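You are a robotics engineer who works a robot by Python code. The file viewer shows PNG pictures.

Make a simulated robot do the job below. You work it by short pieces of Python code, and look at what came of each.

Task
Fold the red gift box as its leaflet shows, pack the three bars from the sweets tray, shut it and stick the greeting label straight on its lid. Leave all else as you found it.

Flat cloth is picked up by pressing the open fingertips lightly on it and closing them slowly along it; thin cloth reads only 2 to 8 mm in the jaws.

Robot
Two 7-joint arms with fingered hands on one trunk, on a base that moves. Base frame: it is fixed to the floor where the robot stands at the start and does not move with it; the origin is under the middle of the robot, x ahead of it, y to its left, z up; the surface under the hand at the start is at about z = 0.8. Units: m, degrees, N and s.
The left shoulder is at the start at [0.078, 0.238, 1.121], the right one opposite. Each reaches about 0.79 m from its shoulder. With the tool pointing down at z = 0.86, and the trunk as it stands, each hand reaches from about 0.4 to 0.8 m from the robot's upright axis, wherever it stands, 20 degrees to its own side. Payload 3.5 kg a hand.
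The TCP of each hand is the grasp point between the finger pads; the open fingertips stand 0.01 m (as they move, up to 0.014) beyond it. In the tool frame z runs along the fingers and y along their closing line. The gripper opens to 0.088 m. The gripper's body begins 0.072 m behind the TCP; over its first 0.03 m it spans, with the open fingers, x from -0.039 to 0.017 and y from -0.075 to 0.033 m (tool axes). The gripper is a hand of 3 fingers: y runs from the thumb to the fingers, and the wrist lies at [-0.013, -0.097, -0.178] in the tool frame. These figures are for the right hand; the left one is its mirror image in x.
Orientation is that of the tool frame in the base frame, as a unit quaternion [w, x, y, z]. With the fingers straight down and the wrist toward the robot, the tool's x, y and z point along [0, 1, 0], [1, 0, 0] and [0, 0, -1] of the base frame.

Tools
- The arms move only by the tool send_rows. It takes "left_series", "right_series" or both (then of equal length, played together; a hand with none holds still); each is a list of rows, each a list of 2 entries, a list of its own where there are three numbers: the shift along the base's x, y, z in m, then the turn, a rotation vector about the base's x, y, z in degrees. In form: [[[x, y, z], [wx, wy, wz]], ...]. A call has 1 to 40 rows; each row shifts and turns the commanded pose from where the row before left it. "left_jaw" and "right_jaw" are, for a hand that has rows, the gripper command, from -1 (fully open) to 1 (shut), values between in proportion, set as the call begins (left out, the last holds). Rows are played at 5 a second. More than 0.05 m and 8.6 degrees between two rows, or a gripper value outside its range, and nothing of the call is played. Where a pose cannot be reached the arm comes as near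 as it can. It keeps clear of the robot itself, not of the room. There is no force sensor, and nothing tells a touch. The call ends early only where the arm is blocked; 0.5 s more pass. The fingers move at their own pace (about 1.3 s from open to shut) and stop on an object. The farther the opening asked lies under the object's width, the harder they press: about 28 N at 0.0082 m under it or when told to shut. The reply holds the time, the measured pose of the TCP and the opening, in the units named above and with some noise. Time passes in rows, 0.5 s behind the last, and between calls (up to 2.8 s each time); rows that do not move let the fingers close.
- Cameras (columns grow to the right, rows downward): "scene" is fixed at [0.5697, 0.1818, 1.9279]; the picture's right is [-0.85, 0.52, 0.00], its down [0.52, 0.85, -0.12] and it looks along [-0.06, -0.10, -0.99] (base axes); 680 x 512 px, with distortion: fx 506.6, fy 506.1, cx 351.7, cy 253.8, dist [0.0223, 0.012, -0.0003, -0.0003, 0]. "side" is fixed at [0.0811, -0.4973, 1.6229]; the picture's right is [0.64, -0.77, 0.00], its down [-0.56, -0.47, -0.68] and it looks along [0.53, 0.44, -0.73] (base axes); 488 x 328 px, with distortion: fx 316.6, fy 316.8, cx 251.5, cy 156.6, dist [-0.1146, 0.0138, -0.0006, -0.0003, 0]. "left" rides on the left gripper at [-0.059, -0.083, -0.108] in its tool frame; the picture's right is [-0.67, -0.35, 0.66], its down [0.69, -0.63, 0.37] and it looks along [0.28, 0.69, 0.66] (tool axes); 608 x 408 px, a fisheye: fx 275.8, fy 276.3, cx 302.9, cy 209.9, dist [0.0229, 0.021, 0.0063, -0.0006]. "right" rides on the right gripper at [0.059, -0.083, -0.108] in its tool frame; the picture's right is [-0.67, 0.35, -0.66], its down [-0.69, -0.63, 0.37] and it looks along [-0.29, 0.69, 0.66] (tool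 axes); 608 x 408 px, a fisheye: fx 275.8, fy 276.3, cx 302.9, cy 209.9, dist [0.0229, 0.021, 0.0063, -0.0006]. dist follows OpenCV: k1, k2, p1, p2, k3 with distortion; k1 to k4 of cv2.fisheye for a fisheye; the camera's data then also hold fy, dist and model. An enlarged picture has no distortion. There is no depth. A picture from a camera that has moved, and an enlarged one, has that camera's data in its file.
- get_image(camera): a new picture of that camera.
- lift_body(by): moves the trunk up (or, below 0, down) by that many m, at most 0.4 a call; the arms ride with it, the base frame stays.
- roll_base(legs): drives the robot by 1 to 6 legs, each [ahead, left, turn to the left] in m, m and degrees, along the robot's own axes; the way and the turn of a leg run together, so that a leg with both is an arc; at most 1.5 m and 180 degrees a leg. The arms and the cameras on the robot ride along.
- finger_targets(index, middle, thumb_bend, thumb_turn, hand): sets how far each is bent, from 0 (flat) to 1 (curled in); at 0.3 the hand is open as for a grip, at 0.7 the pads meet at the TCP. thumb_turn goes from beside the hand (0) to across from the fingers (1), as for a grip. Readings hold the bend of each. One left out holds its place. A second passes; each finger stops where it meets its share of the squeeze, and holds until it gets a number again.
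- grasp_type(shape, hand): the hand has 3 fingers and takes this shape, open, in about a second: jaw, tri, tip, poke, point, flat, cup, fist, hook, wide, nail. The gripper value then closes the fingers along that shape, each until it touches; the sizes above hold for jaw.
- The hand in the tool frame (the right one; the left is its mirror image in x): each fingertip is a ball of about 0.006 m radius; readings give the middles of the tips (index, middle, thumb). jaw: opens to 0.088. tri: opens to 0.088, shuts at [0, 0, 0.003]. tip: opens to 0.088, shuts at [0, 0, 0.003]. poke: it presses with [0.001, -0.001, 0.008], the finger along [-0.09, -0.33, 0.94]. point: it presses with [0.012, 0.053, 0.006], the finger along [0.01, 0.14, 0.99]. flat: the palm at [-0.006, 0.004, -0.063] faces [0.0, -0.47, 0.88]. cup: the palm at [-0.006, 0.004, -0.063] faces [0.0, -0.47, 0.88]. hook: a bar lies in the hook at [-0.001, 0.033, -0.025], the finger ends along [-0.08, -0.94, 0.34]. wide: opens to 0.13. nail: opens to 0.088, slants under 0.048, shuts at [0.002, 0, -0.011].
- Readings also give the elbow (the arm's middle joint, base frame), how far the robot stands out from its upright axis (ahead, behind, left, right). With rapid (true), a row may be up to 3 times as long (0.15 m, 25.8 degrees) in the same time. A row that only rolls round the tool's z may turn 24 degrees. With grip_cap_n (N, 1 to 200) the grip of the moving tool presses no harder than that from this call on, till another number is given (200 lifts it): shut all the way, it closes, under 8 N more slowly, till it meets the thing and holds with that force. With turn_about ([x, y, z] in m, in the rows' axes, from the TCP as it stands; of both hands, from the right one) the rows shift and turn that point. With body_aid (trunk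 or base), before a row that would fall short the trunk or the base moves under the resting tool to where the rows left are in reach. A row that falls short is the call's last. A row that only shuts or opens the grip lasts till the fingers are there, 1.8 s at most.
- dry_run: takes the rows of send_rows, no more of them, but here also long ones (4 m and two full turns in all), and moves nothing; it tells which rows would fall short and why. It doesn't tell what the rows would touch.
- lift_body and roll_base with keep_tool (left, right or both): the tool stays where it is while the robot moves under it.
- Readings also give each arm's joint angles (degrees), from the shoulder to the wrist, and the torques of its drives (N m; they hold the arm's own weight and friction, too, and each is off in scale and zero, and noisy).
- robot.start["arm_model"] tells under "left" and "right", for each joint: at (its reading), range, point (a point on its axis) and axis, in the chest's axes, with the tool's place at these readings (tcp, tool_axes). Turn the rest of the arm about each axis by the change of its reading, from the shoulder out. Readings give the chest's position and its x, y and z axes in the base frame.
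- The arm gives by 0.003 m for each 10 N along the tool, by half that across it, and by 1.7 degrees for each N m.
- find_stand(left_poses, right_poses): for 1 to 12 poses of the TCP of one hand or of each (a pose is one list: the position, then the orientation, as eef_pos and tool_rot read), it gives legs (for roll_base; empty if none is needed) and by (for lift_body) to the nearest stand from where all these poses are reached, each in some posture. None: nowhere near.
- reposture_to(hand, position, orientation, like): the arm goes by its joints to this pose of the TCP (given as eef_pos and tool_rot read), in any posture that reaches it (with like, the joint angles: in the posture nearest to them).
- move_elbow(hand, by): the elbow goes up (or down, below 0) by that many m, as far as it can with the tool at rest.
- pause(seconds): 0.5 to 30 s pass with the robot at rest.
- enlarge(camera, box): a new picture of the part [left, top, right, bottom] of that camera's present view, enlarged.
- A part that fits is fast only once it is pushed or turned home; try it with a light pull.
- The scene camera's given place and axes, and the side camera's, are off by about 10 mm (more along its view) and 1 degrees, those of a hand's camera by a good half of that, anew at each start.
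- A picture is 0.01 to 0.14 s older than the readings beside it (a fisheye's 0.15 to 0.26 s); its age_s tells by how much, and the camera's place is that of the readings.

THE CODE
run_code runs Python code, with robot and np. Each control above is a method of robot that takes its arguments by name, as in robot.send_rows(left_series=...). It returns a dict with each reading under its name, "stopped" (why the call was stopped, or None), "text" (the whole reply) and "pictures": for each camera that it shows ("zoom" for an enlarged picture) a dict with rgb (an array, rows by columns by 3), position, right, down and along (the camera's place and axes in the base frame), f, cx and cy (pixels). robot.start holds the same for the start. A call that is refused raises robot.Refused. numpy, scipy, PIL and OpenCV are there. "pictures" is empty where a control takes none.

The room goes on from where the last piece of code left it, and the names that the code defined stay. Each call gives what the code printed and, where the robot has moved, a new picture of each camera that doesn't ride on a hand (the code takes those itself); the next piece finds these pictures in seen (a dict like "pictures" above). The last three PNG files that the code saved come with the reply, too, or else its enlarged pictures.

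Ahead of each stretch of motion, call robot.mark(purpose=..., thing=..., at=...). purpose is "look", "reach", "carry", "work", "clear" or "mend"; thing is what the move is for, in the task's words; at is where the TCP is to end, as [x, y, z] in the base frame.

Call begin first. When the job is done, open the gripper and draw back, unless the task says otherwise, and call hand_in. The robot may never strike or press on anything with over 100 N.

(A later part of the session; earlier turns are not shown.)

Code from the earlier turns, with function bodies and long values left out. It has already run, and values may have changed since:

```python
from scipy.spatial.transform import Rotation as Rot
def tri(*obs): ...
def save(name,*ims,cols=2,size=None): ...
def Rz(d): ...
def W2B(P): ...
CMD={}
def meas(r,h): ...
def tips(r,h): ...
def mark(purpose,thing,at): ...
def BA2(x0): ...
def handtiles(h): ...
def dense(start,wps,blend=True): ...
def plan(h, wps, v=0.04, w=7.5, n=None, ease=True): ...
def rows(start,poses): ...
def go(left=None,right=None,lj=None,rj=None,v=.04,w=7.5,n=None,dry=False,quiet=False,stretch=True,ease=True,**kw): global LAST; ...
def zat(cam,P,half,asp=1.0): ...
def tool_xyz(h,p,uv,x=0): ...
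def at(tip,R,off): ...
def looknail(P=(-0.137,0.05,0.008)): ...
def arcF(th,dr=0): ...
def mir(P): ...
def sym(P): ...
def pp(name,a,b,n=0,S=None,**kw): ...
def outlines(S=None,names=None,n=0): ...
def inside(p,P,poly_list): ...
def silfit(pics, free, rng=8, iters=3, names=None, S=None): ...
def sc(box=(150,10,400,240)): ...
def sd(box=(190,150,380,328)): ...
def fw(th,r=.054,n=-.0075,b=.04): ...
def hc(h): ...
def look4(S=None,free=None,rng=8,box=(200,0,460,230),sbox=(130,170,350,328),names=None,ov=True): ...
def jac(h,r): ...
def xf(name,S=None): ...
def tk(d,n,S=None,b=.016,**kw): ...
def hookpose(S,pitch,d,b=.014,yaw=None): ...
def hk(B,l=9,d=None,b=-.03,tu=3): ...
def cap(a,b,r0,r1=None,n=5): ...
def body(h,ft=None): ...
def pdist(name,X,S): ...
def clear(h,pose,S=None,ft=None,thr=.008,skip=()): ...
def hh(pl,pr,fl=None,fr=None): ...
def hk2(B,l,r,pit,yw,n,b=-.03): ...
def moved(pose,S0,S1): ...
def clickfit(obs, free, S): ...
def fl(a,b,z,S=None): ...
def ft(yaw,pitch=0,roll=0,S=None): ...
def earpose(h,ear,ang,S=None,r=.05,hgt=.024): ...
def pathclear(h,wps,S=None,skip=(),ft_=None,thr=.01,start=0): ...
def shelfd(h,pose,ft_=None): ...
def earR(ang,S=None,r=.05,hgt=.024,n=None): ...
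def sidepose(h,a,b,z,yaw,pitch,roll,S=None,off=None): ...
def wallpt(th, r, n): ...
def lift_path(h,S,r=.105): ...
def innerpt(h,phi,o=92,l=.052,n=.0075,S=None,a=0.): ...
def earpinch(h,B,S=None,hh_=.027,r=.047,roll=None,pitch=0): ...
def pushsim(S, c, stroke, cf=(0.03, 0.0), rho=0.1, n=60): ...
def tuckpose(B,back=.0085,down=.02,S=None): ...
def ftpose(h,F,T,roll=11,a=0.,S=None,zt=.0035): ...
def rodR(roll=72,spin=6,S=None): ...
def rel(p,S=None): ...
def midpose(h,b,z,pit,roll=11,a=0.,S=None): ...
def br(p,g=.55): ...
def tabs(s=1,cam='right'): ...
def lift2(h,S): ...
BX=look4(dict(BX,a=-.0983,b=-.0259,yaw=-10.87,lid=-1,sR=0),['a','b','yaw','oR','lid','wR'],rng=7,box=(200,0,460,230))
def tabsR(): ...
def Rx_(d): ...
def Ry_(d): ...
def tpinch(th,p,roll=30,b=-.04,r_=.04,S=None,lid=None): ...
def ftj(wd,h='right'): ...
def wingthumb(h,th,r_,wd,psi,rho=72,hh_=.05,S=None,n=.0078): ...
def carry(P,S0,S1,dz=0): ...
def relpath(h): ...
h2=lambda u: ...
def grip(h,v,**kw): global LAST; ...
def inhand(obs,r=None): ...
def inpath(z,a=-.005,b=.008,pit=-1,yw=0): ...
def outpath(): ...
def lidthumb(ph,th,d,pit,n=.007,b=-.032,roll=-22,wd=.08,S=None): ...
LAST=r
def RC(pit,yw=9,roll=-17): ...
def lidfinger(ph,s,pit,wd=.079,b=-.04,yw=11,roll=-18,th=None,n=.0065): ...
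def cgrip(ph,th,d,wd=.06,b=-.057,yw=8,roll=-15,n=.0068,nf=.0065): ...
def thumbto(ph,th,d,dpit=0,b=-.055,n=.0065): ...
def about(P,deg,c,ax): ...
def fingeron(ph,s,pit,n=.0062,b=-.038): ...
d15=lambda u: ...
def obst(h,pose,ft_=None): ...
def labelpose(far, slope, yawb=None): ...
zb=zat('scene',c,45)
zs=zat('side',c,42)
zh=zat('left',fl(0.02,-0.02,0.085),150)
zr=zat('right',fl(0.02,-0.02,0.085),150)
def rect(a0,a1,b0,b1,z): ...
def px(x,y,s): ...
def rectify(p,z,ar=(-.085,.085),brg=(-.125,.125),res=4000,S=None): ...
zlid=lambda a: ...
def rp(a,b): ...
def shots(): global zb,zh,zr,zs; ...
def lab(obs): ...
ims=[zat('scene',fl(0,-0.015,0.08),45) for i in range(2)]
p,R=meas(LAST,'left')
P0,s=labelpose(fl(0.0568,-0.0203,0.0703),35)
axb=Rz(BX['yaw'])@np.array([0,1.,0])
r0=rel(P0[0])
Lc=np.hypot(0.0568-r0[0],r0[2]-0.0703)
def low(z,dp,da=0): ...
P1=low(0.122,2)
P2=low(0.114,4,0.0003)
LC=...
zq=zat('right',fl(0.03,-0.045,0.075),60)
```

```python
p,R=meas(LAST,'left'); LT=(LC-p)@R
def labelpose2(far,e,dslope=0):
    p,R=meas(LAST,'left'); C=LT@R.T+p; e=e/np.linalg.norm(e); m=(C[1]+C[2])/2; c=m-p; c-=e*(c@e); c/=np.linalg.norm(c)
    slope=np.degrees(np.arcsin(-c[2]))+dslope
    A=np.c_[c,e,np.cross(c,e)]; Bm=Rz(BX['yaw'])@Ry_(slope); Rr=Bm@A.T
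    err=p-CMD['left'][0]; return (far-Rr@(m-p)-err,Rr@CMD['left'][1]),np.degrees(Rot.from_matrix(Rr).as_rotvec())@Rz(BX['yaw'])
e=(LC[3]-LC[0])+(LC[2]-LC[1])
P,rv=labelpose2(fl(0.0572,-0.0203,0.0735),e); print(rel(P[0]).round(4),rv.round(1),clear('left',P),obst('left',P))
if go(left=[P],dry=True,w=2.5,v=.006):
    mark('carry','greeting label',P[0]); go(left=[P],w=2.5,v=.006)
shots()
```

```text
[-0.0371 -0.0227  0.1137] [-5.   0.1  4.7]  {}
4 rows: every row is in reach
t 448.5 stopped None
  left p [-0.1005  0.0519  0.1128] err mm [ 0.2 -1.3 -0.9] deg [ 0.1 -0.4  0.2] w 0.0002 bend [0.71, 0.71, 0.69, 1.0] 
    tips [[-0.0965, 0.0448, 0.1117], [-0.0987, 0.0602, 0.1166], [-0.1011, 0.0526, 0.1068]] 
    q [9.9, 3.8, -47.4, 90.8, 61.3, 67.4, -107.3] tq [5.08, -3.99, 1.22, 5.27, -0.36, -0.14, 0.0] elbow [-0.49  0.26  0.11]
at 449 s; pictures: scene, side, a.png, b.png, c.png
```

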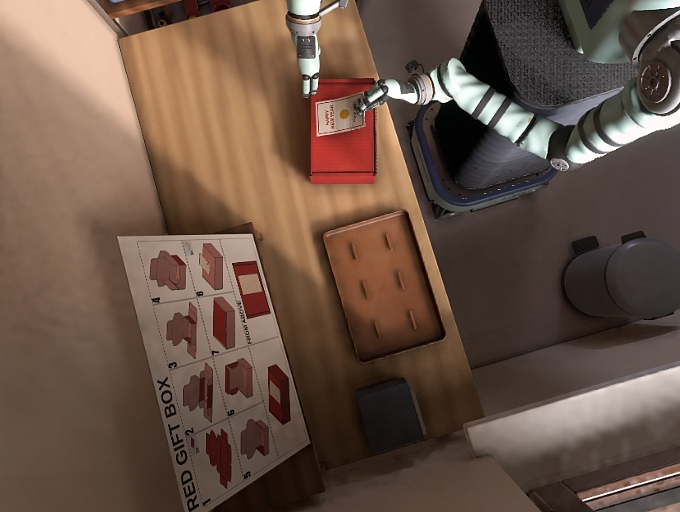

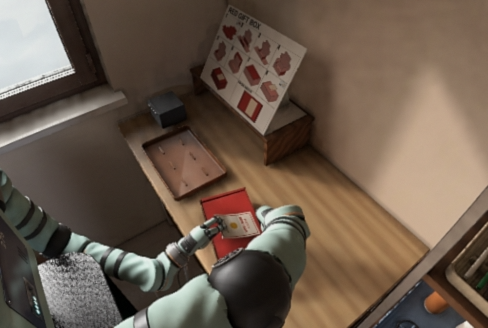

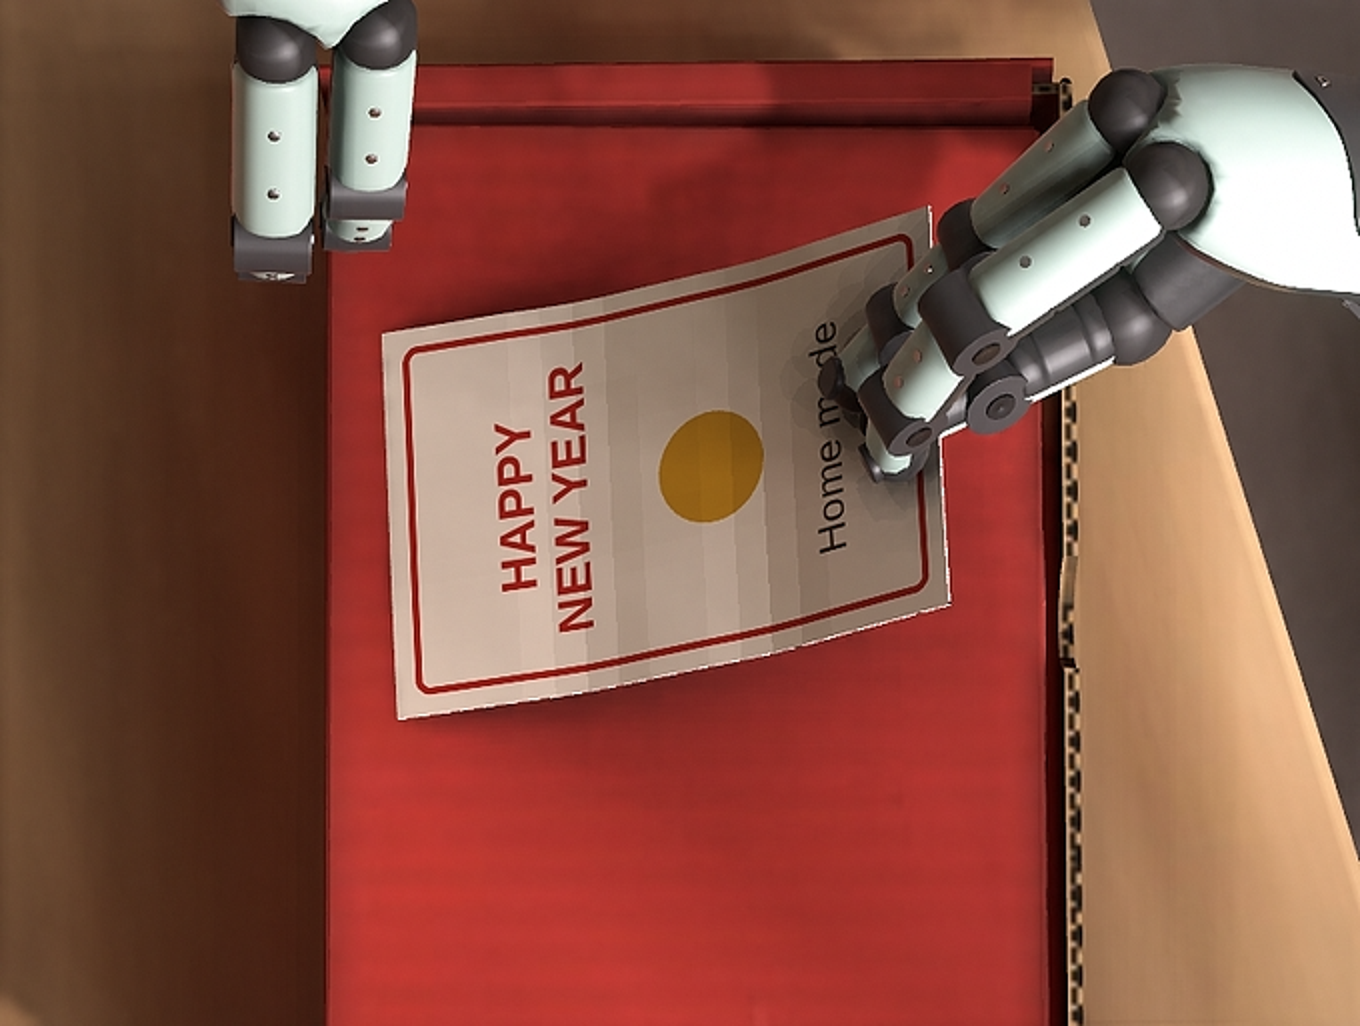

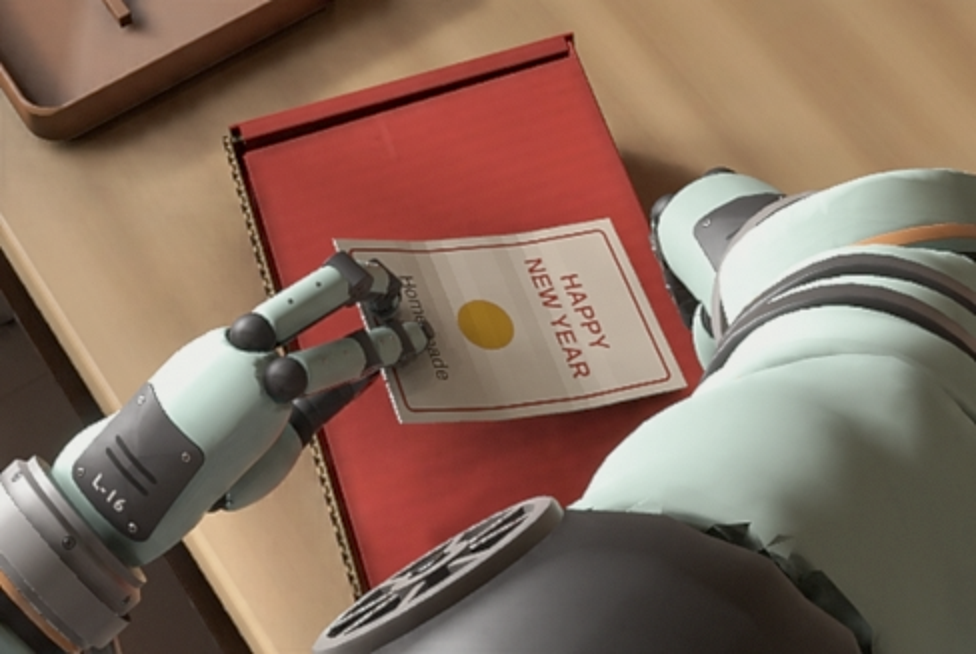

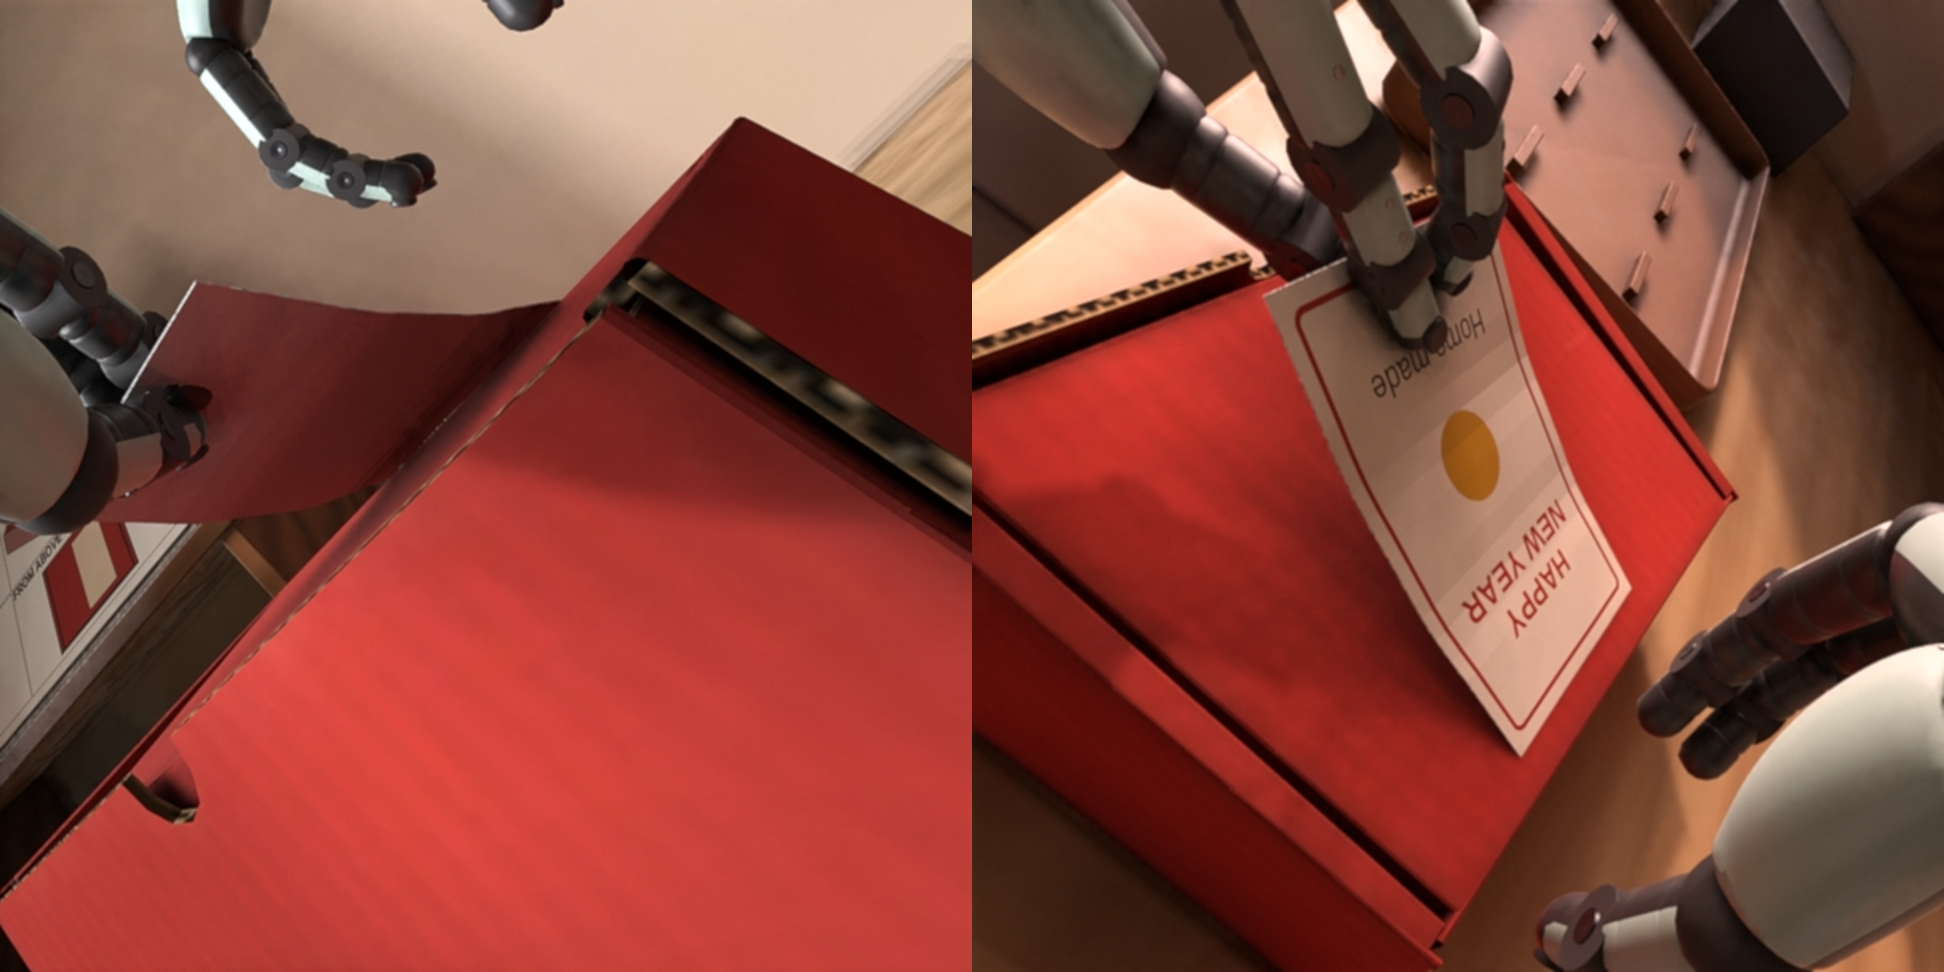

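```python
LC=lab({'NR':[(zb,px(931,205,2)),(zs,px(401,422,2)),(zh,px(196,281,1.6)),(zr,px(1263-972,295,1.6))],
'FR':[(zb,px(382,333,2)),(zs,px(688,388,2)),(zr,px(1522-972,756,1.6))],
'FL':[(zb,px(398,719,2)),(zs,px(610,218,2)),(zr,px(1632-972,586,1.6))],
'NL':[(zb,px(951,604,2)),(zs,px(333,239,2))]})
print(rel(meas(LAST,'left')[0]),[rel(t).round(4) for t in tips(LAST,'left')])
print(np.degrees(np.arccos(-CMD['left'][1][2,2])),(Rz(-BX['yaw'])@CMD['left'][1]).round(3))
zq=zat('right',fl(0.03,-0.045,0.075),60); zw=zat('left',fl(0.03,-0.02,0.075),50); save('a.png',br(zq,.8),br(zw,.5),size=1.5)
```

```text
NR [-0.0456 -0.0601  0.1152] [0.0004 0.0011 0.0005 0.0009]
FR [ 0.0586 -0.0561  0.0707] [0.0003 0.0008 0.0005]
FL [0.0556 0.0202 0.0713] [0.0005 0.0009 0.0004]
NL [-0.0484  0.0159  0.1165] [0.0005 0.0005]
far width 0.07630597390605287 near width 0.07606067470354327
far yaw 2.234779410242849 tilt 0.4017486832718151
near yaw 2.08905180014462 tilt 0.9740575086890801
[[-0.0289 -0.0034 -0.0236]
 [-0.0728 -0.0039  0.0809]
 [-0.0025 -0.0001  0.1102]
 [ 0.0412  0.0011  0.0056]]
[-0.0366 -0.0239  0.1128] [array([-0.0308, -0.0295,  0.1117]), array([-0.0371, -0.0153,  0.1166]), array([-0.0373, -0.0233,  0.1068])]
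67.63709569454602 [[-0.405  0.393  0.826]
 [ 0.907  0.06   0.417]
 [ 0.114  0.918 -0.38 ]]
at 449 s; pictures: a.png
```

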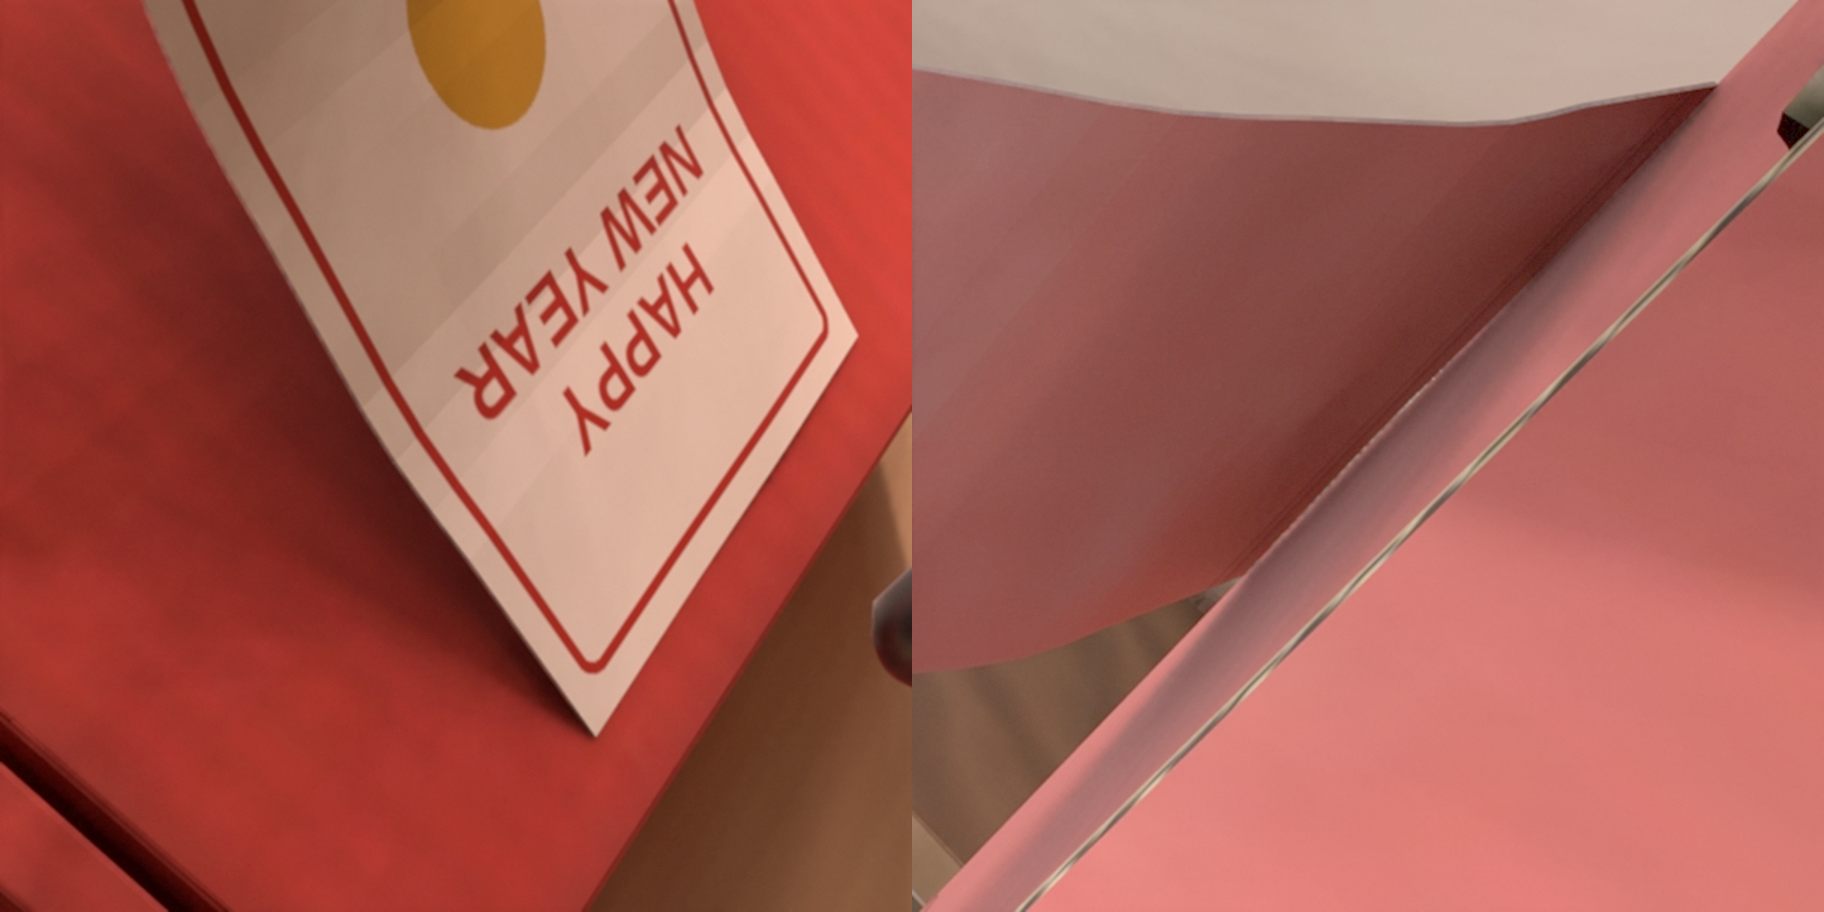

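```python
R=Rz(-2.1)@about(CMD['left'],1.5,CMD['left'][0],axb)[1]
P=(fl(-0.0378,-0.0216,0.1050),R); print(clear('left',P),obst('left',P))
if go(left=[P],dry=True,w=2,v=.004):
    mark('carry','greeting label',P[0]); go(left=[P],w=2,v=.004)
shots()
```

```text
thumb-F:8 {}
4 rows: every row is in reach
t 449.8 stopped None
  left p [-0.1009  0.0544  0.1039] err mm [ 0.2 -0.  -1.1] deg [ 0.  -0.3  0.3] w 0.0002 bend [0.71, 0.71, 0.69, 1.0] 
    tips [[-0.0972, 0.0472, 0.1027], [-0.0987, 0.0626, 0.1077], [-0.1015, 0.0551, 0.0979]] 
    q [9.7, 5.3, -47.6, 91.3, 63.9, 65.1, -106.6] tq [5.61, -3.73, 1.49, 4.83, -0.5, -0.01, 0.07] elbow [-0.49  0.26  0.12]
at 450 s; pictures: scene, side, a.png, b.png, c.png
```

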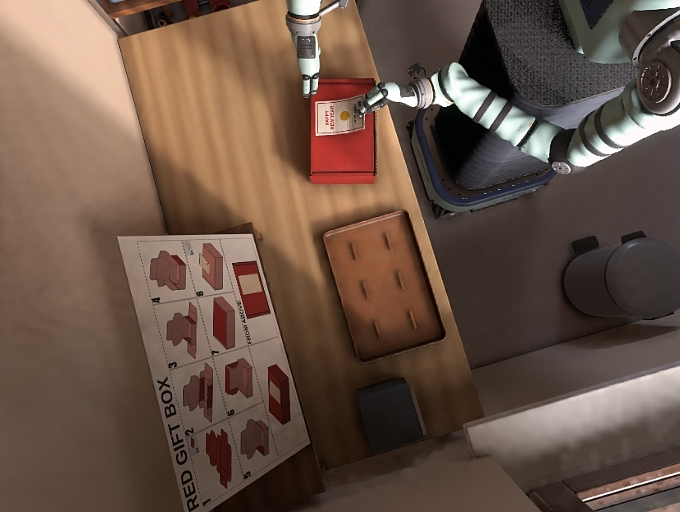

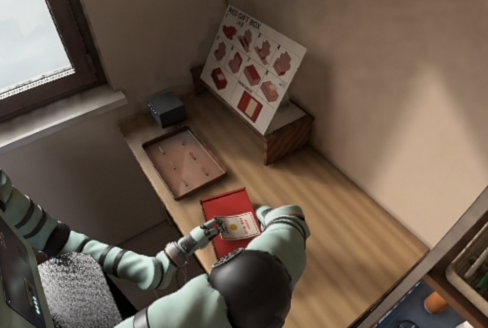

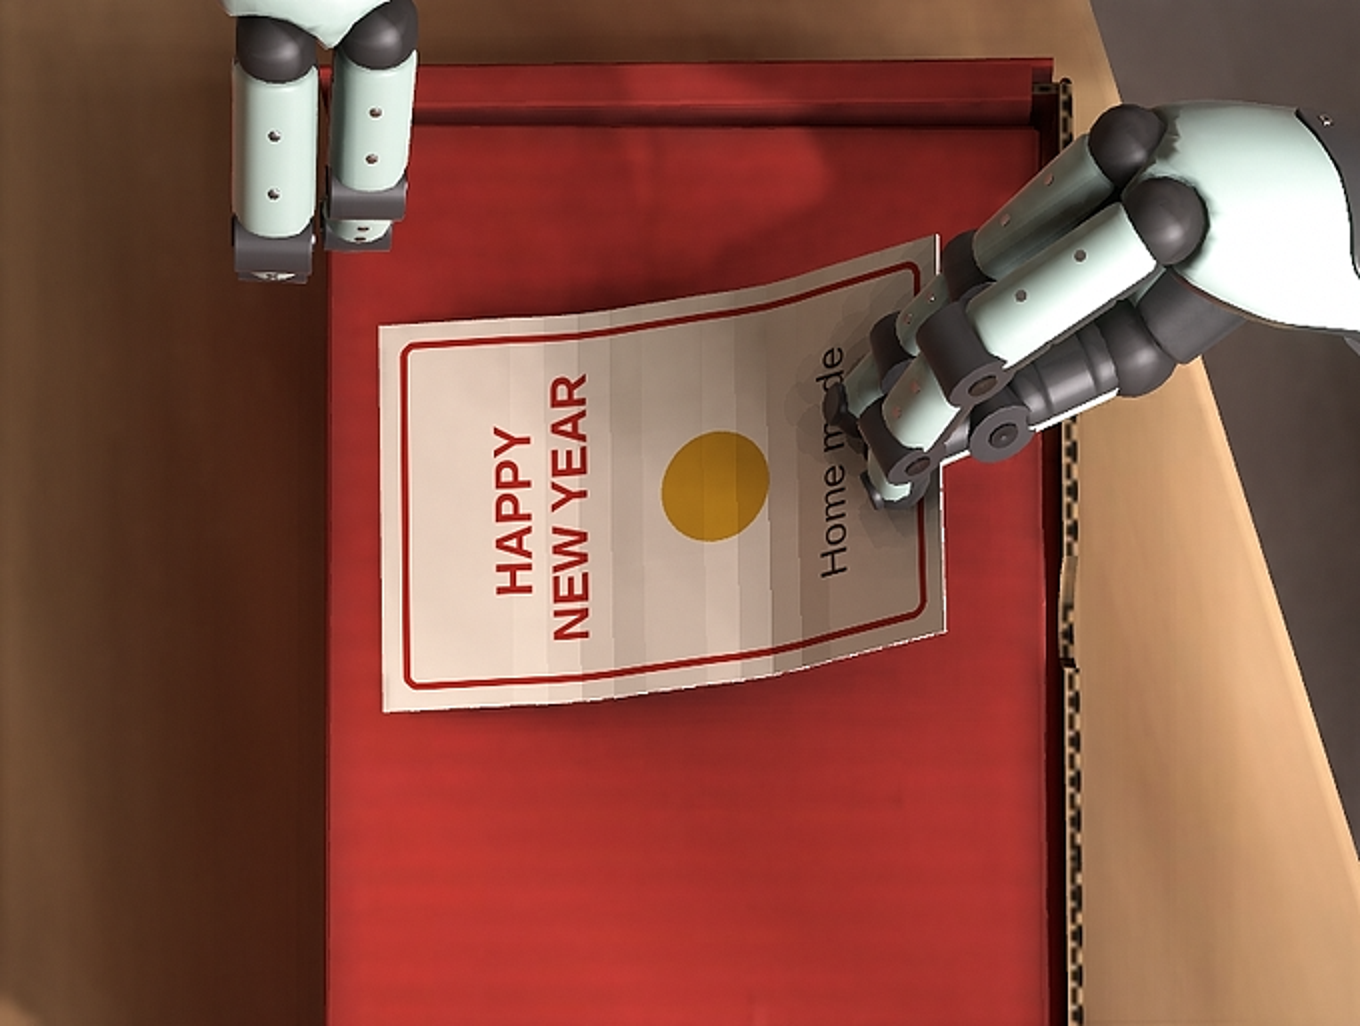

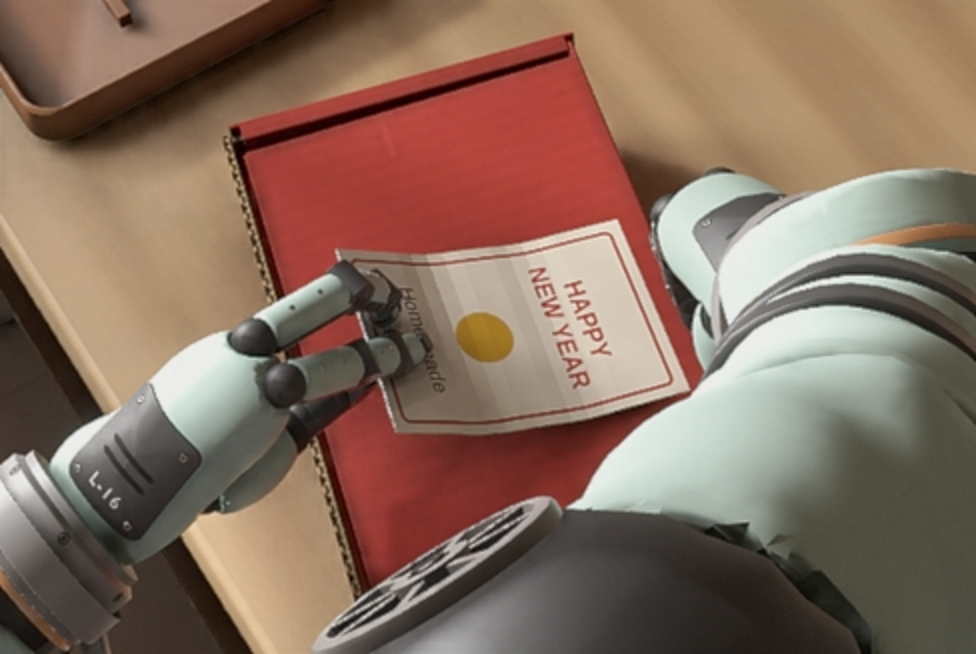

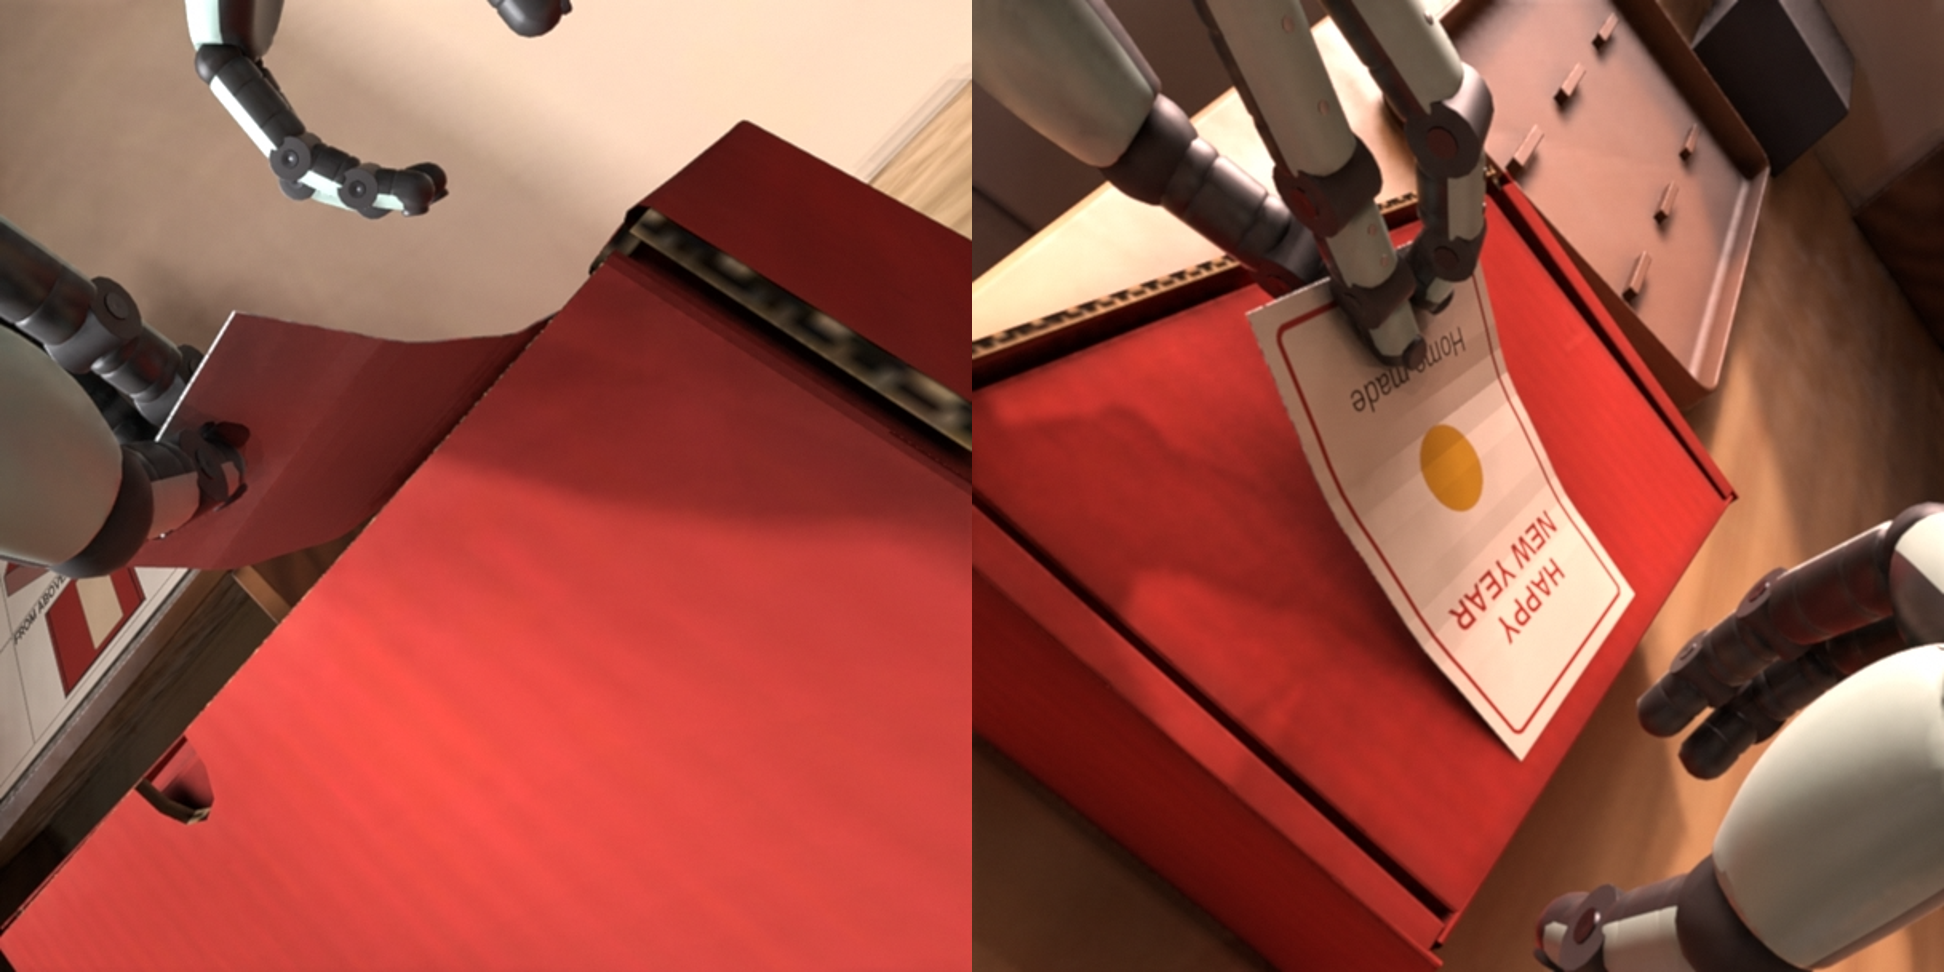

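```python
LC=lab({'NR':[(zb,px(939,235,2)),(zs,px(396,433,2)),(zh,px(234,311,1.6)),(zr,px(1245-972,313,1.6))],
'FR':[(zb,px(378,326,2)),(zs,px(691,391,2)),(zr,px(1522-972,760,1.6))],
'FL':[(zb,px(384,712,2)),(zs,px(616,219,2)),(zr,px(1635-972,596,1.6))],
'NL':[(zb,px(946,631,2)),(zs,px(335,249,2))]})
RPR=ft(90,0,-6)
print(np.array(LAST['right_fingertips']))
for a in (0.042,0.0,-0.038):
    Q=(fl(a,-0.0203,0.076),RPR); print(a,hh(CMD['left'],Q),[rel(t@RPR.T+Q[0]).round(4) for t in np.array(LAST['right_fingertips'])], obst('right',Q))
go(right=[(fl(0.048,-0.035,0.105),RPR),(fl(0.042,-0.0203,0.088),RPR),(fl(0.042,-0.0203,0.076),RPR),(fl(0.0,-0.0203,0.076),RPR),(fl(-0.04,-0.0203,0.074),RPR)],dry=True)
```

```text
NR [-0.0472 -0.0588  0.1073] [0.0008 0.0007 0.0005 0.0007]
FR [ 0.0592 -0.0574  0.071 ] [0.0001 0.0008 0.0007]
FL [0.0581 0.0188 0.0711] [0.0003 0.0004 0.0002]
NL [-0.0478  0.0176  0.1074] [0.0002 0.0002]
far width 0.07618387771715038 near width 0.0763326472098208
far yaw 0.7910816138642804 tilt 0.09573532269886471
near yaw 0.4086019307561023 tilt 0.037368228826635826
[[-0.0302 -0.0026 -0.0239]
 [-0.0731  0.0085  0.0794]
 [-0.0027  0.0116  0.1083]
 [ 0.0402  0.0007  0.0055]]
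[[ 0.0051  0.0261  0.0032]
 [-0.0086  0.0261  0.0029]
 [ 0.     -0.0267  0.0033]]
0.042 (np.float64(0.051), 'f0-cam') [array([0.0373, 0.0058, 0.0723]), array([0.0509, 0.0058, 0.074 ]), array([ 0.0423, -0.047 ,  0.0727])] {}
0.0 (np.float64(0.013), 'f0-thumb') [array([-0.0047,  0.0058,  0.0723]), array([0.0089, 0.0058, 0.074 ]), array([ 0.0003, -0.047 ,  0.0727])] {}
-0.038 (np.float64(-0.016), 'f1-palm') [array([-0.0427,  0.0058,  0.0723]), array([-0.0291,  0.0058,  0.074 ]), array([-0.0377, -0.047 ,  0.0727])] {}
6 rows: every row is in reach
at 450 s; pictures: scene, side
```

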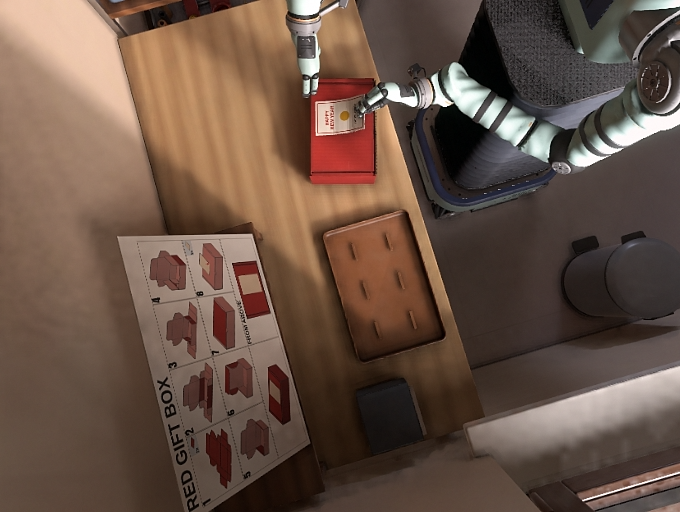

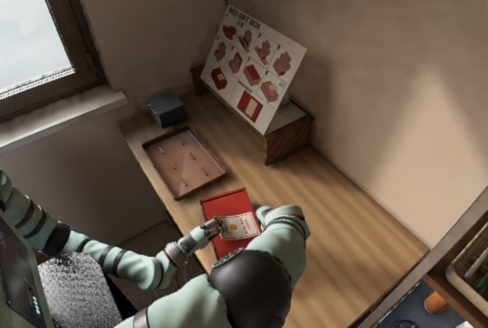

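```python
PL=(CMD['left'][0]+Rz(BX['yaw'])@np.array([-0.0012,-0.0003,-0.001]),Rz(-0.6)@CMD['left'][1])
mark('reach','greeting label',fl(0.041,-0.0203,0.086))
go(left=[PL],right=[(fl(0.047,-0.034,0.104),RPR),(fl(0.041,-0.0203,0.087),RPR,.012)],v=.025)
zb0=zat('scene',fl(0,-0.015,0.08),45); q0=np.array(LAST['right_joint_torques']) if 'right_joint_torques' in LAST else None
mark('work','greeting label',fl(0.041,-0.0203,0.0765))
go(right=[(fl(0.041,-0.0203,0.0765),RPR)],v=.004)
print(rel(meas(LAST,'right')[0]),[rel(t).round(4) for t in tips(LAST,'right')])
shots(); save('b.png',zb0,zs)
```

```text
t 451.4 stopped None
  left p [-0.1021  0.0539  0.1028] err mm [ 0.2 -0.5 -1.2] deg [ 0.  -0.1  0.2] w 0.0002 bend [0.71, 0.71, 0.69, 1.0] 
    tips [[-0.0985, 0.0467, 0.1015], [-0.0998, 0.0622, 0.1066], [-0.1035, 0.0538, 0.0967]] 
    q [9.6, 5.7, -47.7, 91.6, 64.2, 64.7, -106.4] tq [5.23, -2.73, 1.3, 4.97, -0.42, -0.07, 0.05] elbow [-0.49  0.27  0.12]
  right p [-0.0239  0.034   0.0868] err mm [ 1.1  0.  -0.2] deg [-0.1  0.2 -0.2] w 0.0398 bend [0.51, 0.52, 0.53, 1.0] 
    tips [[-0.0212, 0.0604, 0.083], [-0.0081, 0.0566, 0.0847], [-0.031, 0.0083, 0.0836]] 
    q [104.5, 19.9, -133.6, 69.9, 12.1, 16.2, 87.8] tq [12.79, 3.03, 3.41, -1.7, -0.04, 0.05, -0.11] elbow [-0.22 -0.19  0.46]
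t 452.6 stopped None
  right p [-0.0234  0.0341  0.0816] err mm [1.6 0.2 5.1] deg [ 0.3  0.  -0.4] w 0.0403 bend [0.52, 0.52, 0.52, 1.0] 
    tips [[-0.0206, 0.0606, 0.078], [-0.0076, 0.0567, 0.0797], [-0.0306, 0.0084, 0.0782]] 
    q [103.2, 19.5, -133.3, 68.5, 12.0, 16.3, 87.3] tq [7.44, 1.05, 0.1, 0.55, -0.49, -0.04, -0.19] elbow [-0.22 -0.19  0.46]
[ 0.0425 -0.0197  0.0816] [array([0.0379, 0.0064, 0.078 ]), array([0.0515, 0.0063, 0.0797]), array([ 0.0426, -0.0464,  0.0782])]
at 453 s; pictures: scene, side, a.png, c.png, b.png
```

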